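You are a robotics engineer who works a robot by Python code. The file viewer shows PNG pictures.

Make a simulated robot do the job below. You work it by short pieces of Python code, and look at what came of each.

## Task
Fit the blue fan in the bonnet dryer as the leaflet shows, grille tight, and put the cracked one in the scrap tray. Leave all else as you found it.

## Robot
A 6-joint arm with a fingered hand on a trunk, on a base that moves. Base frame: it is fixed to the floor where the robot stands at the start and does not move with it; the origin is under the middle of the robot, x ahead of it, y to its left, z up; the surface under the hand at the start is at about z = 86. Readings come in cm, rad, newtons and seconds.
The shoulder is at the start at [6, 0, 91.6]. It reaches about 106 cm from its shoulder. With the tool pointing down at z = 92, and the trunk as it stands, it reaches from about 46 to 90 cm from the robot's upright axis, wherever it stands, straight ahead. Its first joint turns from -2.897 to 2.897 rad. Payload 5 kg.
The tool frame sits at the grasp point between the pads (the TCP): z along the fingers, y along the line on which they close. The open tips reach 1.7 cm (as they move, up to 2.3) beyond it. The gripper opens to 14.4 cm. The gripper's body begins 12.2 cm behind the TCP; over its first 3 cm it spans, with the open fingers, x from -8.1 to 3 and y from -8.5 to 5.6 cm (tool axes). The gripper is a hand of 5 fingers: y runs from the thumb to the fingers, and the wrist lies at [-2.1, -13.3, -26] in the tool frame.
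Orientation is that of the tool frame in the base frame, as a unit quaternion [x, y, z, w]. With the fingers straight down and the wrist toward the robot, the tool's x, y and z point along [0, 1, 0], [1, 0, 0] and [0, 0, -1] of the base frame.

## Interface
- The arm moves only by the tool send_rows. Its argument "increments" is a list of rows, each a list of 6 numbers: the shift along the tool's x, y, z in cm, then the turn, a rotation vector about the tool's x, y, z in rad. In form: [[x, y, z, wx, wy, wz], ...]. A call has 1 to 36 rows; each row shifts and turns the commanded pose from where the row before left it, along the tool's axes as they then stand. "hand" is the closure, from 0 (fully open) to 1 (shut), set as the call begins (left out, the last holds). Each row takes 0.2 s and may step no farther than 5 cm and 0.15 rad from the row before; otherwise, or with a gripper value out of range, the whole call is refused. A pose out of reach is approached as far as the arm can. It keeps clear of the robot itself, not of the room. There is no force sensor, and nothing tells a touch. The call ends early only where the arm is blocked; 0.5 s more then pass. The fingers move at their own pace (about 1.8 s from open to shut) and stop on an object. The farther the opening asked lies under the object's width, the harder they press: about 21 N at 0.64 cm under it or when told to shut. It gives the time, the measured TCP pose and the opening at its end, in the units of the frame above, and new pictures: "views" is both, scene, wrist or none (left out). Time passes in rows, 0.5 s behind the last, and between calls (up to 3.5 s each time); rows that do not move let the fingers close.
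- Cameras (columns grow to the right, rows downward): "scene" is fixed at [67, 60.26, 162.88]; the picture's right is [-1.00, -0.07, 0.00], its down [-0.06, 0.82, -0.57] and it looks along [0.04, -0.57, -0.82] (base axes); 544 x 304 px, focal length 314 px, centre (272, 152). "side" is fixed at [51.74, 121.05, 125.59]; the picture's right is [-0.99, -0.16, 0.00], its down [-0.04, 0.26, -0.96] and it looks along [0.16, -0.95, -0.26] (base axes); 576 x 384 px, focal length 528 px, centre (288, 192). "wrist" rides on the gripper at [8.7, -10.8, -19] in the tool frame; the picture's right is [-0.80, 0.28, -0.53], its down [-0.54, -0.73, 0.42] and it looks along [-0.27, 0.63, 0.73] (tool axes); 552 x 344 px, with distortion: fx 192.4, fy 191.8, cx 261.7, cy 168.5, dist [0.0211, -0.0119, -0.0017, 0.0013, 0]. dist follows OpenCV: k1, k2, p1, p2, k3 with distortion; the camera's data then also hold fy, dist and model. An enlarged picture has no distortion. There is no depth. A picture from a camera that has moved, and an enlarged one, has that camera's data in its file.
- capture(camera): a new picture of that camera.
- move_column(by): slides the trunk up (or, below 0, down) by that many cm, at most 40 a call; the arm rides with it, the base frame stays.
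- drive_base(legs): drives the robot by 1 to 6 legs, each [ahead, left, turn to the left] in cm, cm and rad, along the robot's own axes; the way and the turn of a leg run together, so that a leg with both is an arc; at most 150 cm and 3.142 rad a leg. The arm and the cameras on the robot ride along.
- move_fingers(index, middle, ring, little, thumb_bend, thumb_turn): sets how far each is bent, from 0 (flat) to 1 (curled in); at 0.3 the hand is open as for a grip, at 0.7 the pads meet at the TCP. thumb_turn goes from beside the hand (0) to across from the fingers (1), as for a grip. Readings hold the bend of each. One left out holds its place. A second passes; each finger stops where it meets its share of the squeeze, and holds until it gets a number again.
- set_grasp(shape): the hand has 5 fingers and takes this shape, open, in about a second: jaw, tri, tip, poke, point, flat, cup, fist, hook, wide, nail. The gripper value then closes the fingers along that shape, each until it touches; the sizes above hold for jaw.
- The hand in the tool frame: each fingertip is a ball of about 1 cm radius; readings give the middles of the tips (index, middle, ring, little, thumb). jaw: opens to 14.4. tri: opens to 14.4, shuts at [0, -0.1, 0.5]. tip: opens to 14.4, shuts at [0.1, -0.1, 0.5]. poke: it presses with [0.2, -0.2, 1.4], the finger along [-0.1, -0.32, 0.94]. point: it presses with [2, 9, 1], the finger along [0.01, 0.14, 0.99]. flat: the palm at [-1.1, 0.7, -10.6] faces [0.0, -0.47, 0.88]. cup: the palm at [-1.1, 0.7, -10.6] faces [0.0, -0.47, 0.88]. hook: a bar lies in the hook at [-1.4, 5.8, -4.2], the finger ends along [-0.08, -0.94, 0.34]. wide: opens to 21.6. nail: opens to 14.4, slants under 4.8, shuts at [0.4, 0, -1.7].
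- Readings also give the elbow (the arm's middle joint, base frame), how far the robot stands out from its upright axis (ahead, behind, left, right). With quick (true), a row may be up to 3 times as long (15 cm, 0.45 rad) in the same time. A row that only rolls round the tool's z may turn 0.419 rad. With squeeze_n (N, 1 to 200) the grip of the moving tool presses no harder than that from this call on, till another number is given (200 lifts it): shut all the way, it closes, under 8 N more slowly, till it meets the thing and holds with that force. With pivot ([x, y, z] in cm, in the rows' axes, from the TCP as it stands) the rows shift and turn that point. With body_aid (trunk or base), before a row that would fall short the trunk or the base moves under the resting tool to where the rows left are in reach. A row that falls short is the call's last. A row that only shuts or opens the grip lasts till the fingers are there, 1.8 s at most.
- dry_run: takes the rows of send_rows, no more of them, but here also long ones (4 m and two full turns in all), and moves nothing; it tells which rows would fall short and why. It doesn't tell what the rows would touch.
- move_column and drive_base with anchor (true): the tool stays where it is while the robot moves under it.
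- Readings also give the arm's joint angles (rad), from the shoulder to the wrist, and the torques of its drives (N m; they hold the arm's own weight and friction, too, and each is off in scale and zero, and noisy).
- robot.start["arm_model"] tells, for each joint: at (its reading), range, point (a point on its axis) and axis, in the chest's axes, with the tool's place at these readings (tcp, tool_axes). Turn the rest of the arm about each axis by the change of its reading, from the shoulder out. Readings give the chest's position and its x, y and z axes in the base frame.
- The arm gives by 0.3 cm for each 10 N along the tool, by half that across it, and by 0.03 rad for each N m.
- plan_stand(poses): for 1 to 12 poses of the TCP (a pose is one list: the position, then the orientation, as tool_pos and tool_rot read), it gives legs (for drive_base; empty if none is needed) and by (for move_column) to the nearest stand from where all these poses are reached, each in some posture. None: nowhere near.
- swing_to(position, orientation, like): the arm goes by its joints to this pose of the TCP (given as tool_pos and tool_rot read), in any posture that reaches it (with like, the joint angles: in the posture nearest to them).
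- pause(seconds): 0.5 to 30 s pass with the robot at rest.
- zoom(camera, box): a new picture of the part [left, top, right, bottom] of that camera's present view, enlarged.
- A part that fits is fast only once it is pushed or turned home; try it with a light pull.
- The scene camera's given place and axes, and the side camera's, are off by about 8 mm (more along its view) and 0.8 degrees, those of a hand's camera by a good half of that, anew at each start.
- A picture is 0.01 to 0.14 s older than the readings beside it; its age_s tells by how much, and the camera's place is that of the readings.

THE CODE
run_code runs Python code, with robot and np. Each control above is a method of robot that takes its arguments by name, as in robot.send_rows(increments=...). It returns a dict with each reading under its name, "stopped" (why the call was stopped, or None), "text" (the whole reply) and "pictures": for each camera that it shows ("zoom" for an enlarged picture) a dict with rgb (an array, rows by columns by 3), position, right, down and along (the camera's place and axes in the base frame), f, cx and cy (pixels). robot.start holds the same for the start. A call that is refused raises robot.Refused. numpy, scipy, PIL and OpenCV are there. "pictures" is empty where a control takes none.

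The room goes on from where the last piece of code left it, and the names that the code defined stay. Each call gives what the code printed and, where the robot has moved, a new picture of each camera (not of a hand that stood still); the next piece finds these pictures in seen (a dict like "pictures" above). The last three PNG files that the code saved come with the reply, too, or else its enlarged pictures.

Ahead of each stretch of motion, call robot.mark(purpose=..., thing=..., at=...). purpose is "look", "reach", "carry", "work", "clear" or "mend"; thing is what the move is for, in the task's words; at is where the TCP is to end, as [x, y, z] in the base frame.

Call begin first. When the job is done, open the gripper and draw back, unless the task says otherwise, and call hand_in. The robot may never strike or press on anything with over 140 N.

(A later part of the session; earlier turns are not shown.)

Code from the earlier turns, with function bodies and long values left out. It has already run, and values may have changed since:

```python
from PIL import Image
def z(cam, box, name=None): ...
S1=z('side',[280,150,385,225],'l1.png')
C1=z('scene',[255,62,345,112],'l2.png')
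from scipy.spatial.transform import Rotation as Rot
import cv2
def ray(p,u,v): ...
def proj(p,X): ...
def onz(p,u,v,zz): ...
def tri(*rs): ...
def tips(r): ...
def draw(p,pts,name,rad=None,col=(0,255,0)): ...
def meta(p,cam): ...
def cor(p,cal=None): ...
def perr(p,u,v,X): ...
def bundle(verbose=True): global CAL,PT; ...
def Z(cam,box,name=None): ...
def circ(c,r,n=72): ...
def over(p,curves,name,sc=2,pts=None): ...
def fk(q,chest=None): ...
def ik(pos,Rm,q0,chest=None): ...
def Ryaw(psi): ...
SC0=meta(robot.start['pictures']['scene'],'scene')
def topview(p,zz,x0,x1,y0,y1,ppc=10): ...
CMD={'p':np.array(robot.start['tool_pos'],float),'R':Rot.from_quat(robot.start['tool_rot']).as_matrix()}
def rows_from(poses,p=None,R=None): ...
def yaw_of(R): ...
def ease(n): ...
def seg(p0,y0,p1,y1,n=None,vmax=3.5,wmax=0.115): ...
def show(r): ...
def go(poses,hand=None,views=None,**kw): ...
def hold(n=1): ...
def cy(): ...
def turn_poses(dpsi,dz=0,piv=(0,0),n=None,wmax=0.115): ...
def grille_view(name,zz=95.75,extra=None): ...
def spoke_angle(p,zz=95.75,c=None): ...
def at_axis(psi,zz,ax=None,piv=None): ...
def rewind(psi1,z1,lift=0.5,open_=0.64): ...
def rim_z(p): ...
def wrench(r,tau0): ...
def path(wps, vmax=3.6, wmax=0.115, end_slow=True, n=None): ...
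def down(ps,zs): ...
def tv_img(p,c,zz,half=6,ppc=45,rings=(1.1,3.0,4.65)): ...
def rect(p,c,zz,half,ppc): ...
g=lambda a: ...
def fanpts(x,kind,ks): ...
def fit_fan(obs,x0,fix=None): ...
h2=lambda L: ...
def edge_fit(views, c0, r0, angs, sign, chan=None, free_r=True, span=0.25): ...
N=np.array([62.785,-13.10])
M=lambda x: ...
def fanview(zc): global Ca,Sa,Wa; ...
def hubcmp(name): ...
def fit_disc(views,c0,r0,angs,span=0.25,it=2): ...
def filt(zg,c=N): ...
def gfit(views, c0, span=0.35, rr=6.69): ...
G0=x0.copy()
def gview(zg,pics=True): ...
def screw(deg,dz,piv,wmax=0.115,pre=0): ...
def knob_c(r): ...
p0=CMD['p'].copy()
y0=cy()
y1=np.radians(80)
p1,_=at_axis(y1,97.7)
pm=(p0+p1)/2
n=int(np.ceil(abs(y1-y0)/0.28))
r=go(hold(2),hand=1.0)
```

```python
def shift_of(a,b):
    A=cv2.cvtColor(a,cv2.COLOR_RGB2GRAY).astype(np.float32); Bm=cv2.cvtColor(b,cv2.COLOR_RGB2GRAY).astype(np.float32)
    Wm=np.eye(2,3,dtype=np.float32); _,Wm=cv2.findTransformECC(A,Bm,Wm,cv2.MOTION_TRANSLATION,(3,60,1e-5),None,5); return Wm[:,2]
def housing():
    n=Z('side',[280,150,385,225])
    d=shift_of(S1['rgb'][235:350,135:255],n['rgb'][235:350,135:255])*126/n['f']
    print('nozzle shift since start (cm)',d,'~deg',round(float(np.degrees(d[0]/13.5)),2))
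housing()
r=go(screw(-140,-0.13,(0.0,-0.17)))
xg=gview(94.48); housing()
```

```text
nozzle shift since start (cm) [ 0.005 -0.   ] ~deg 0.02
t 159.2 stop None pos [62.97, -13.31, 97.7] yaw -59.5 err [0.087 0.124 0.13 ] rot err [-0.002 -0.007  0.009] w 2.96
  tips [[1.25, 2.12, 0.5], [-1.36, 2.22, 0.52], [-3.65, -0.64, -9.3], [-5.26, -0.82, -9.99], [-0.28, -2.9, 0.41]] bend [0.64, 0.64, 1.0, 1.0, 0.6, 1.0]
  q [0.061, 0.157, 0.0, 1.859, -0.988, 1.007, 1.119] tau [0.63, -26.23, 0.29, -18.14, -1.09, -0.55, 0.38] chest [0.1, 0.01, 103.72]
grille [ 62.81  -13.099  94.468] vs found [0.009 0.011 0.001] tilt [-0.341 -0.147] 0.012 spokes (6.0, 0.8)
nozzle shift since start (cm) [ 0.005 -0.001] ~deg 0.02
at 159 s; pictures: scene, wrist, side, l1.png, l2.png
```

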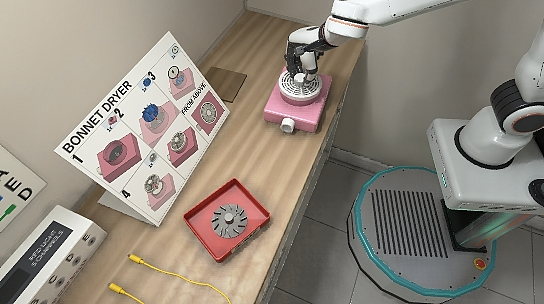

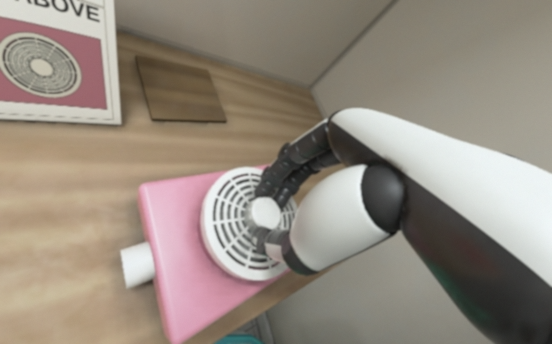

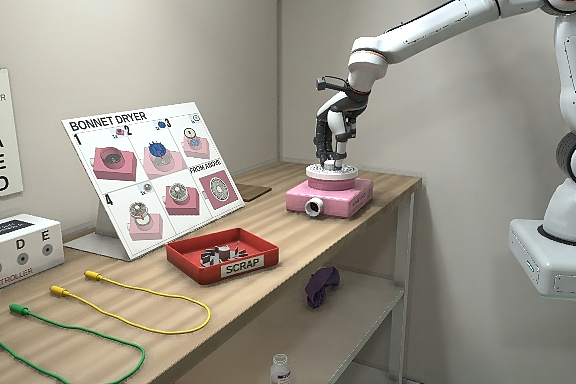

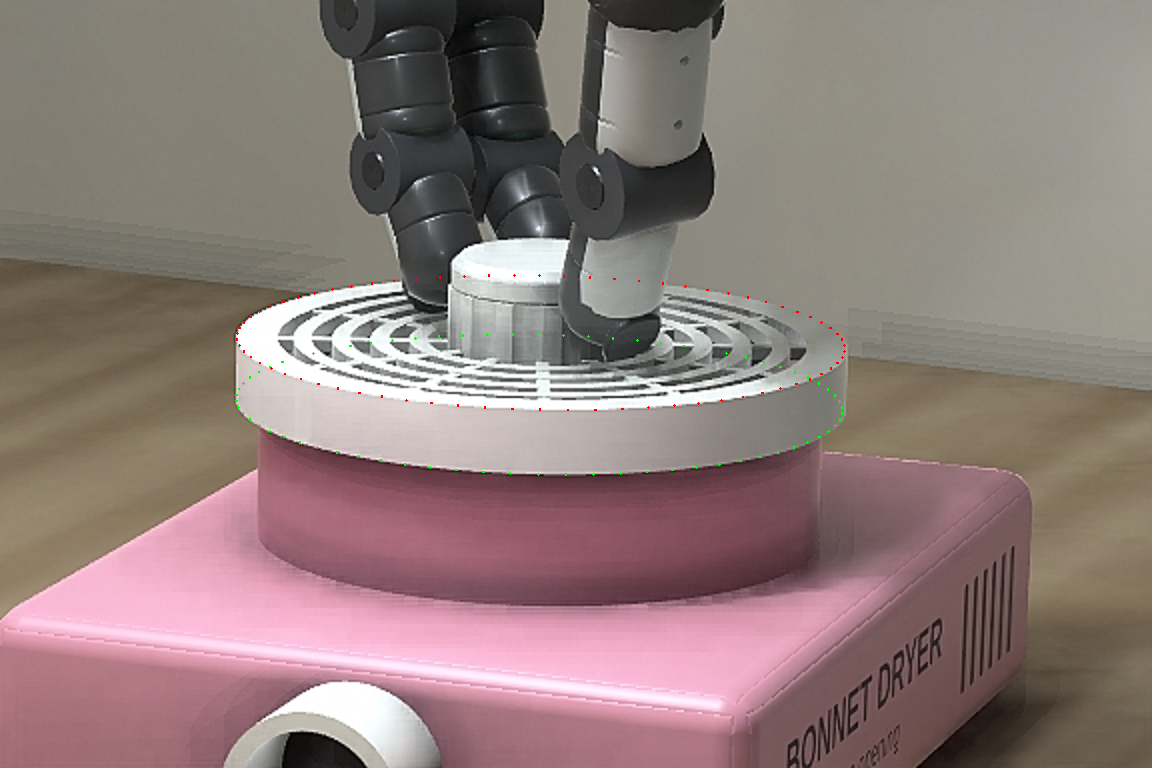

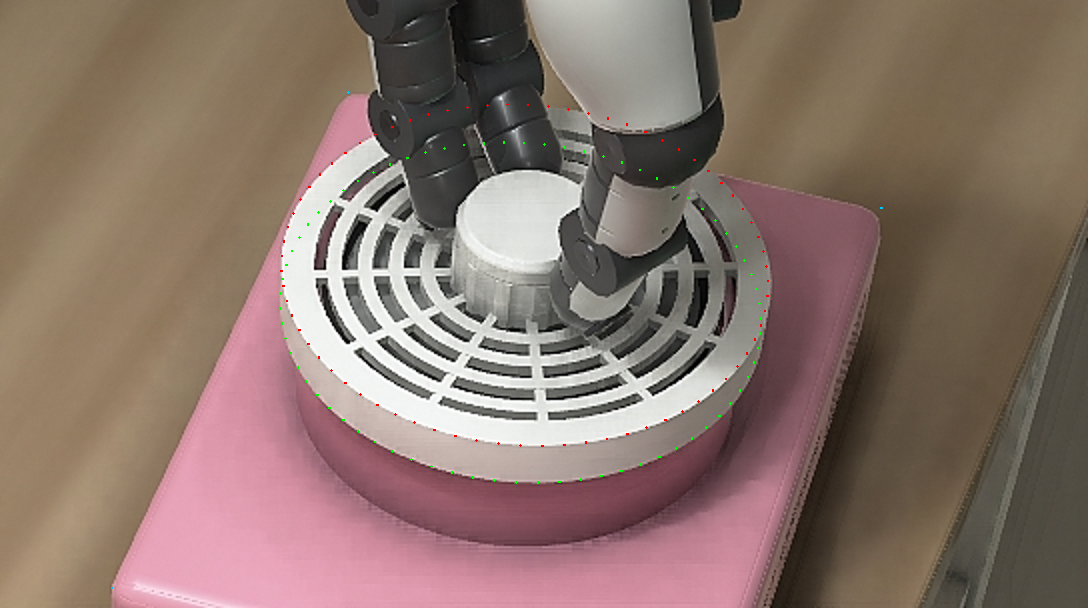

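```python
r=go(screw(-18,-0.03,(0.0,-0.17),wmax=0.06))
xg=gview(94.46); housing()
```

```text
t 160.8 stop None pos [62.64, -13.48, 97.82] yaw -77.6 err [-0.194 -0.027  0.28 ] rot err [-0.     0.004  0.007] w 2.95
  tips [[1.25, 2.27, 0.67], [-1.28, 2.15, 0.52], [-3.65, -0.64, -9.3], [-5.26, -0.82, -9.99], [-0.42, -2.85, 0.44]] bend [0.63, 0.64, 1.0, 1.0, 0.6, 1.0]
  q [0.017, 0.251, 0.0, 1.737, -1.079, 1.3, 1.286] tau [-1.13, -26.59, 0.26, -19.47, -0.85, -1.1, 0.68] chest [0.07, -0.02, 103.72]
grille [ 62.8   -13.093  94.474] vs found [-0.002  0.016  0.006] tilt [-0.43  -0.077] 0.012 spokes (28.3, 0.78)
nozzle shift since start (cm) [0.003 0.001] ~deg 0.01
at 161 s; pictures: scene, wrist, side, l1.png, l2.png
```

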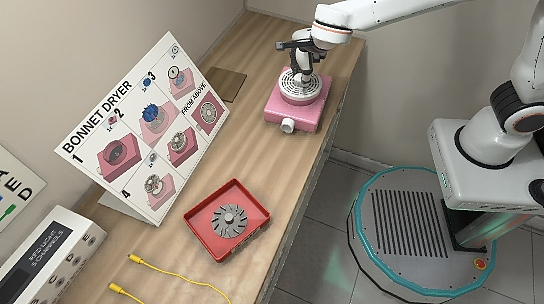

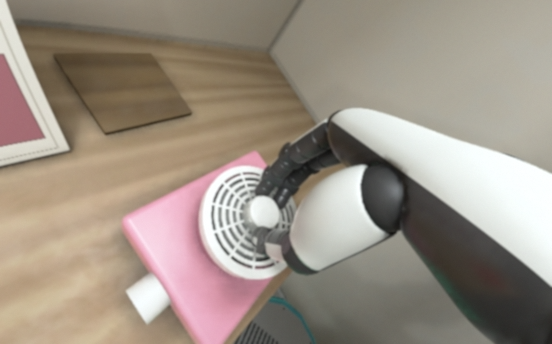

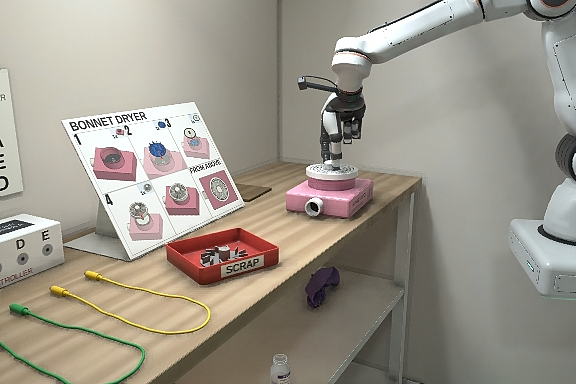

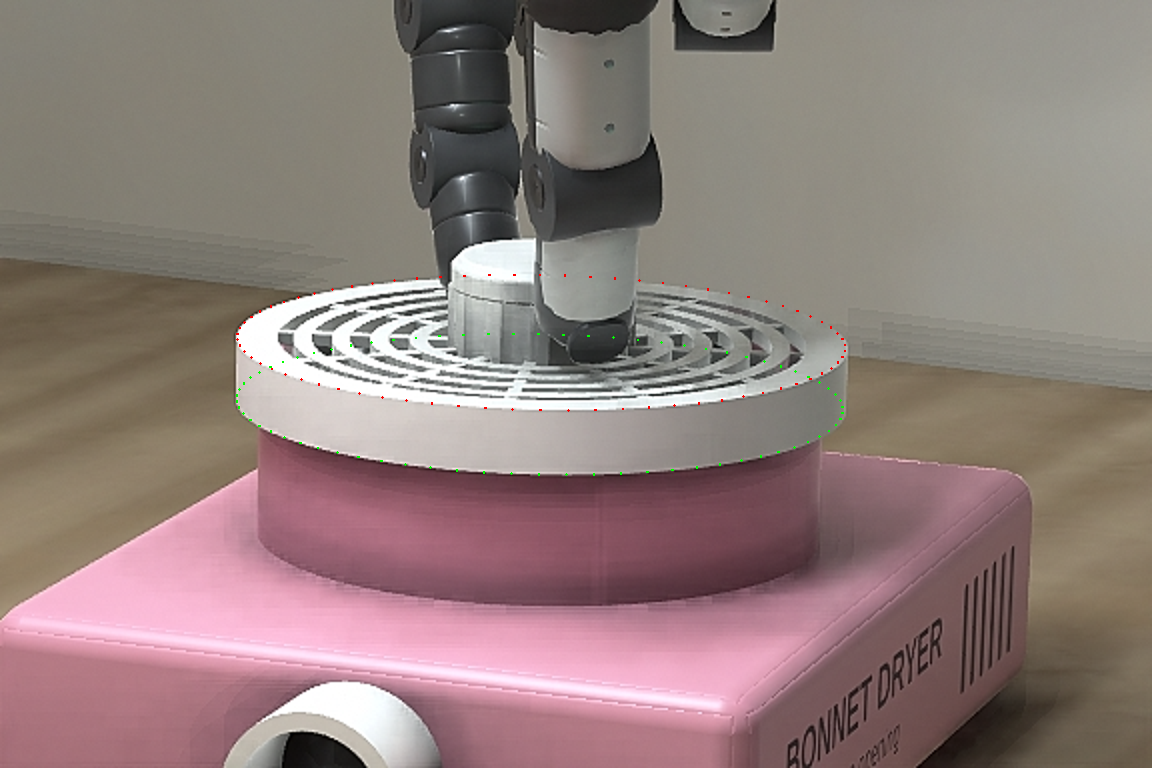

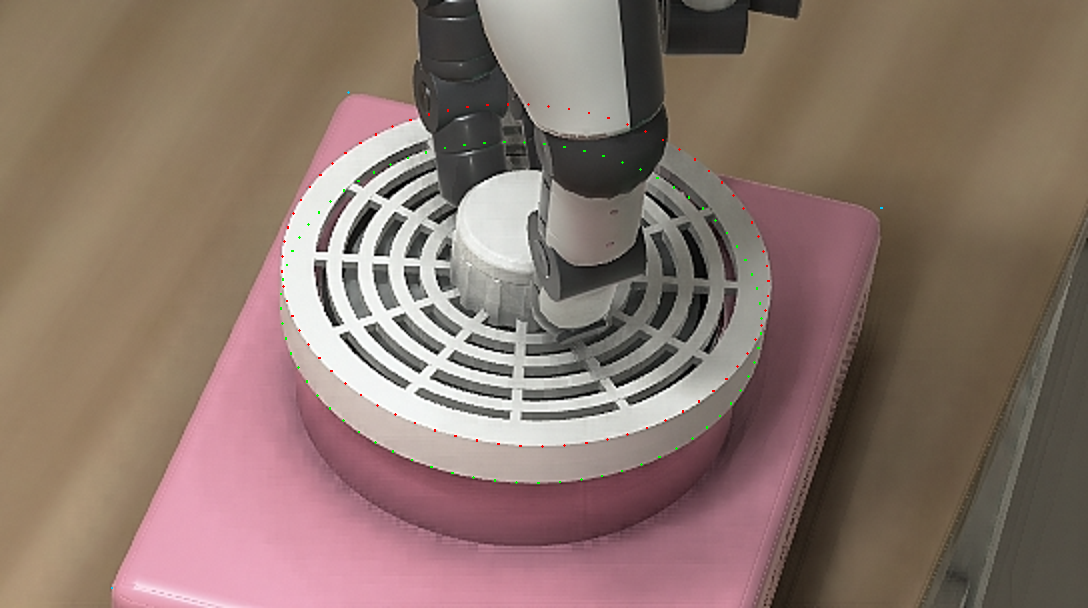

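```python
r=go(screw(-12,0,(0.0,-0.17),wmax=0.055))
xg=gview(94.46); housing()
```

```text
t 162.0 stop None pos [63.03, -13.33, 97.62] yaw -89.4 err [0.232 0.127 0.08 ] rot err [-0.008 -0.004  0.01 ] w 3.1
  tips [[1.23, 2.06, 0.51], [-1.28, 2.25, 0.47], [-3.65, -0.64, -9.3], [-5.26, -0.82, -9.99], [0.62, -2.85, 0.38]] bend [0.64, 0.63, 1.0, 1.0, 0.6, 0.99]
  q [-0.002, 0.325, 0.0, 1.637, -1.124, 1.489, 1.382] tau [-0.86, -28.98, 0.18, -15.71, -0.63, 1.51, 0.26] chest [0.14, -0.0, 103.5]
grille [ 62.792 -13.098  94.477] vs found [-0.009  0.012  0.01 ] tilt [-0.474 -0.098] 0.017 spokes (28.4, 0.85)
nozzle shift since start (cm) [0.002 0.001] ~deg 0.01
at 162 s; pictures: scene, wrist, side, l1.png, l2.png
```

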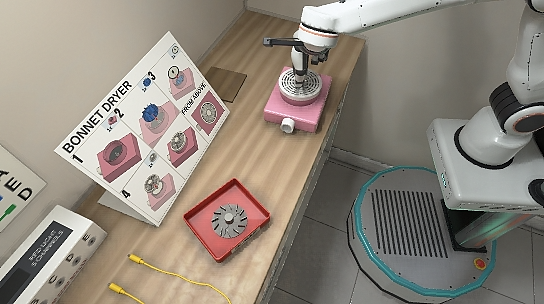

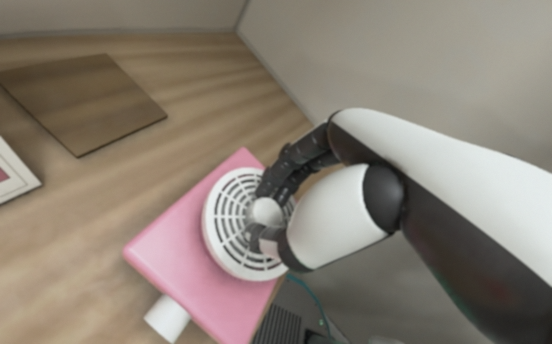

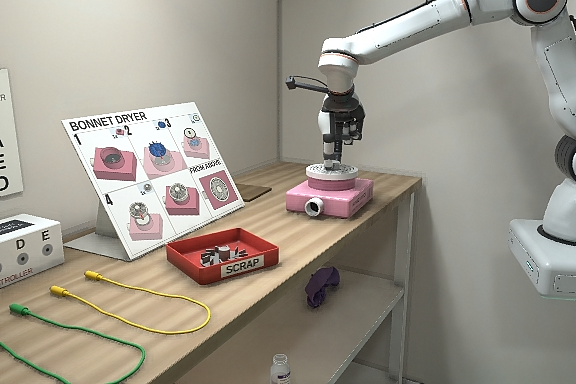

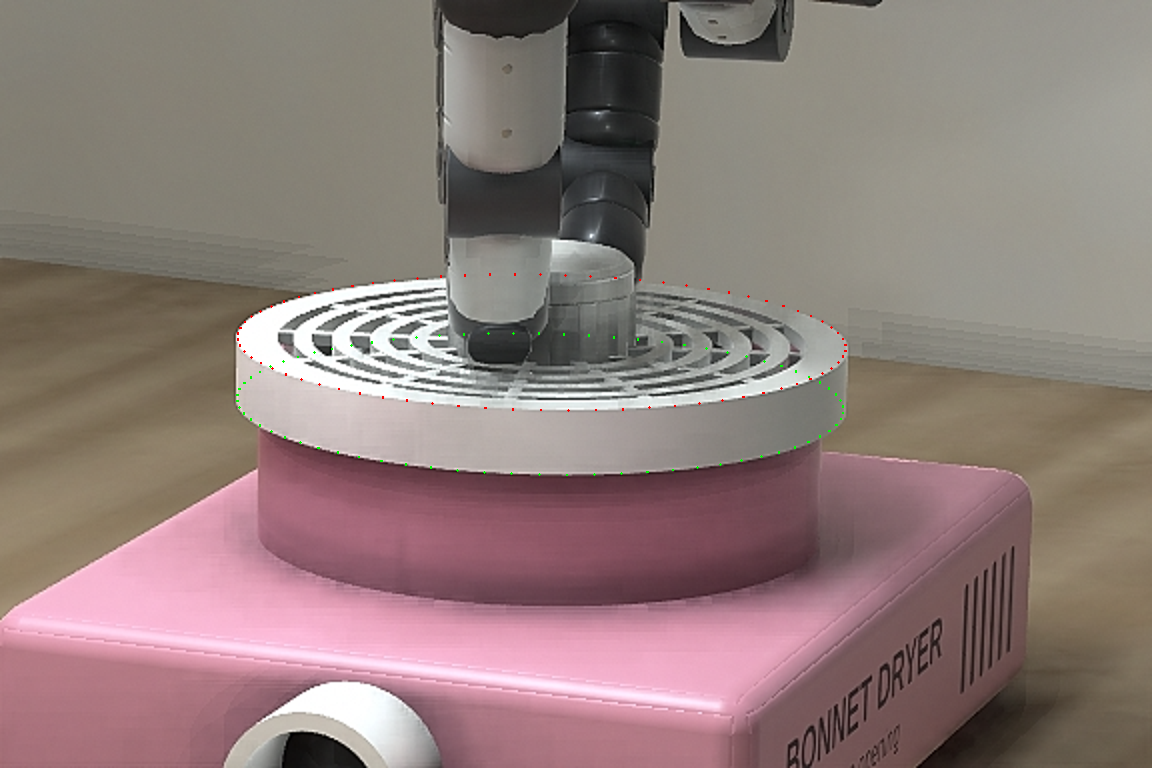

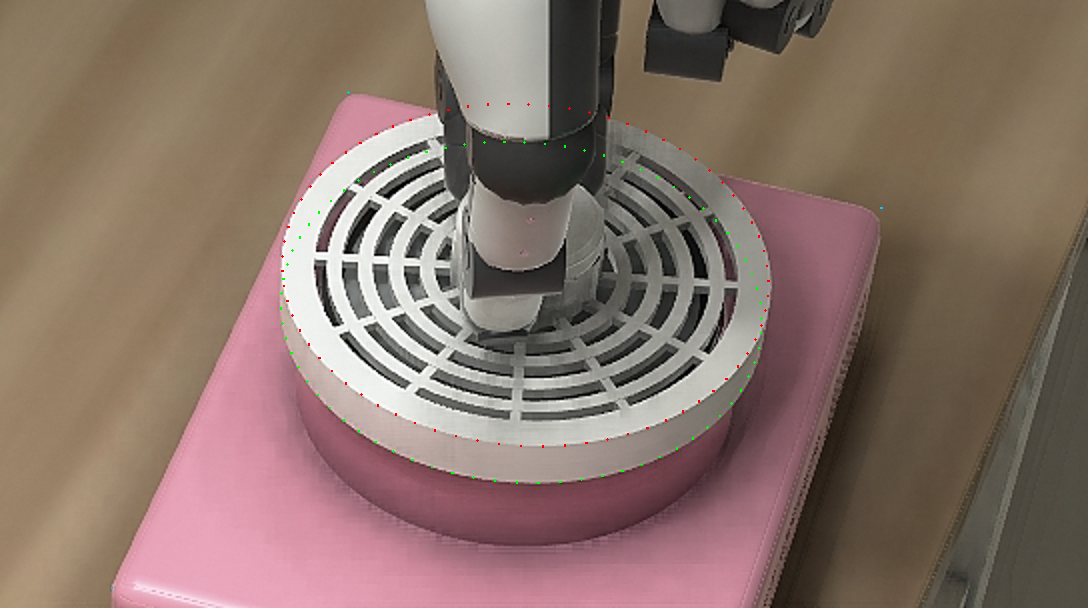

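```python
def edge_rows(p,cols,zz,rr,lo=4,hi=4):
    q=cor(p); C=proj(q,circ([G0[0],G0[1],zz],rr,2000)); a=np.linspace(0,2*np.pi,2001); m=(a>np.radians(15))&(a<np.radians(178)); C=C[m]
    o=np.argsort(C[:,0]); out=[]
    img=p['rgb'].astype(float)[...,1]
    for u in cols:
        v=int(round(np.interp(u,C[o,0],C[o,1]))); s=img[v-lo:v+hi+1,u]
        t=s[:2].mean(); b=s[-2:].mean()
        out.append(v-lo-0.5+np.sum((s-b)/(t-b)))
    return np.array(out)
cols=np.arange(185,390)
e0=edge_rows(S1,cols,G0[2],6.69)
for k in range(3):
    n=Z('side',[280,150,385,225]); e1=edge_rows(n,cols,G0[2],6.69)
    d=(e0-e1)*131/n['f']/0.97
    print('rim higher than found by cm: mean %.4f median %.4f sd %.4f'%(d.mean(),np.median(d),d.std()),' thirds',[round(float(x.mean()),4) for x in np.array_split(d,3)],'housing shift px',shift_of(S1['rgb'][235:350,135:255],n['rgb'][235:350,135:255]))
Image.fromarray(np.vstack([S1['rgb'][110:190,140:430],n['rgb'][110:190,140:430]])).resize((1160,640),Image.BICUBIC).save('l1.png')
b=Z('scene',[255,62,345,112]); Image.fromarray(np.hstack([C1['rgb'],b['rgb']])).save('l2.png')
```

```text
rim higher than found by cm: mean -0.0002 median 0.0004 sd 0.0071  thirds [0.002, -0.0016, -0.0011] housing shift px [0.057 0.025]
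rim higher than found by cm: mean -0.0004 median 0.0005 sd 0.0071  thirds [0.0015, -0.0011, -0.0016] housing shift px [0.05  0.024]
rim higher than found by cm: mean -0.0004 median 0.0004 sd 0.0072  thirds [0.0016, -0.0012, -0.0016] housing shift px [0.049 0.023]
at 162 s; pictures: l1.png, l2.png
```

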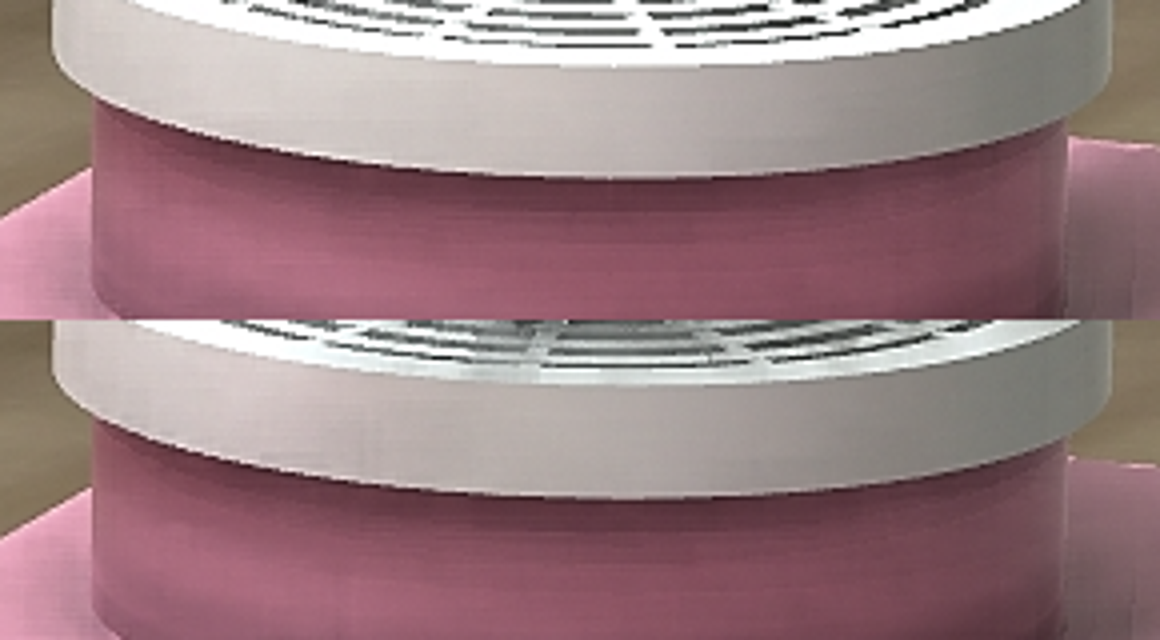

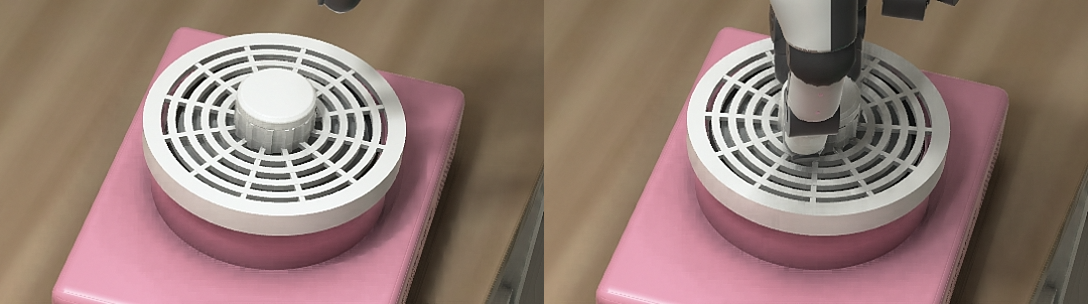

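```python
robot.mark(purpose='clear',thing='grille',at=[53,-13.2,111])
r=go(hold(1),hand=0.62)
p0=CMD['p'].copy(); y=np.degrees(cy())
r=go(path([[p0[0],p0[1],101,y],[60.5,-13.3,107,y+12],[53,-13.2,111,y+40]]),hand=0.0)
n=Z('side',[280,150,385,225],'l1.png'); d=(e0-edge_rows(n,cols,G0[2],6.69))*131/n['f']/0.97
print('rim vs found %.4f'%d.mean()); housing()
b=Z('scene',[255,62,345,112]); print(spoke_angle(b,G0[2]+1.4,N))
now=meta(robot.capture(camera='scene')['pictures']['scene'],'scene')
Image.fromarray(np.hstack([SC0['rgb'],now['rgb']])).save('l2.png')
t=Z('scene',[140,170,290,270]); Image.fromarray(np.hstack([b['rgb'],t['rgb']])).save('l3.png')
print('leaflet shift px',shift_of(SC0['rgb'][60:200,70:200],now['rgb'][60:200,70:200]))
```

```text
t 164.3 stop None pos [62.8, -13.42, 97.66] yaw -90.1 err [0.002 0.037 0.12 ] rot err [ 0.     0.    -0.002] w 5.59
  tips [[1.2, 3.77, 0.66], [-1.24, 3.8, 0.57], [-3.53, -0.97, -7.88], [-5.18, -1.24, -8.79], [0.0, -3.88, 0.4]] bend [0.54, 0.55, 0.95, 0.96, 0.54, 1.0]
  q [0.002, 0.326, 0.0, 1.637, -1.119, 1.494, 1.381] tau [0.8, -29.45, 0.25, -17.24, -1.46, -0.66, 0.17] chest [0.07, 0.08, 103.57]
t 166.6 stop None pos [52.84, -13.32, 111.1] yaw -50.1 err [-0.16 -0.12  0.1 ] rot err [-0.003  0.001 -0.002] w 13.68
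  tips [[1.22, 8.07, 0.54], [-1.29, 8.21, 0.58], [-3.53, -0.97, -7.88], [-5.18, -1.24, -8.79], [0.02, -8.29, 0.31]] bend [0.3, 0.3, 0.95, 0.96, 0.34, 0.97]
  q [0.119, -0.229, 0.0, 1.936, -0.836, 1.171, 0.623] tau [-0.21, -16.7, 0.21, -21.44, -1.13, -2.46, 0.3] chest [0.01, 0.08, 103.62]
rim vs found 0.0002
nozzle shift since start (cm) [0.004 0.   ] ~deg 0.02
(28.2, 0.91)
leaflet shift px [-0.001  0.002]
at 168 s; pictures: scene, wrist, side, l1.png, l2.png, l3.png
```

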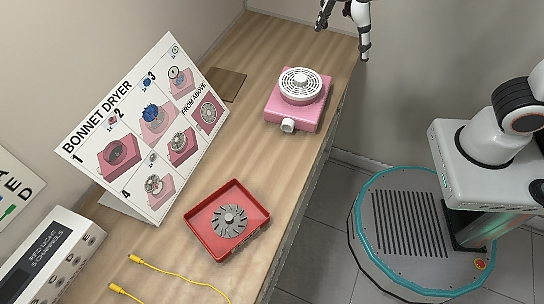

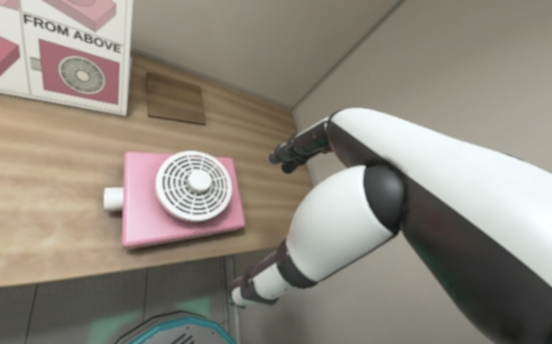

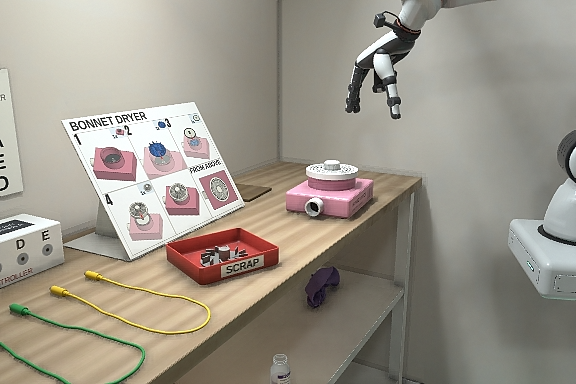

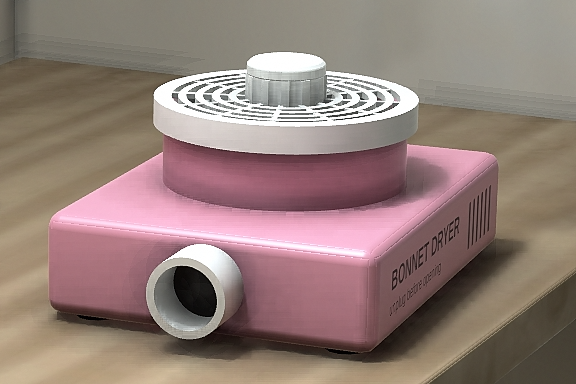

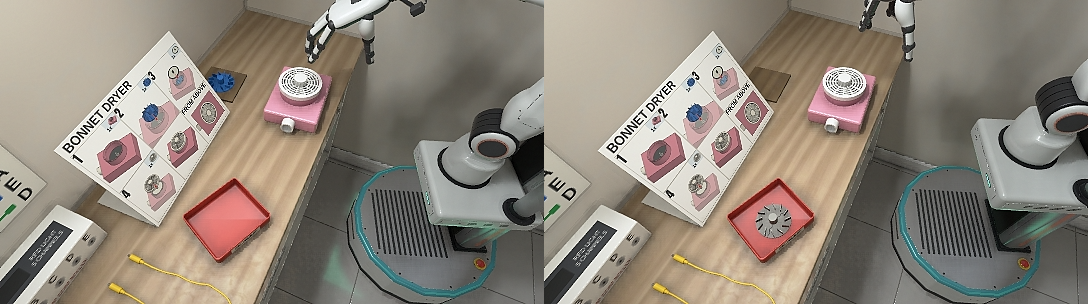

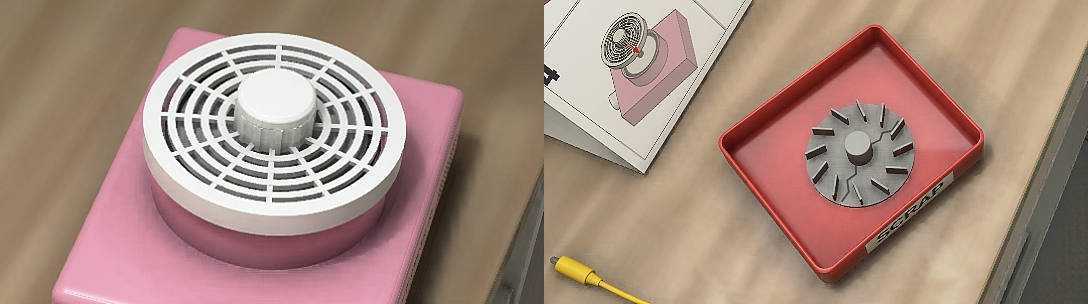

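Request:
hand_in()

```text
Handed in.
```

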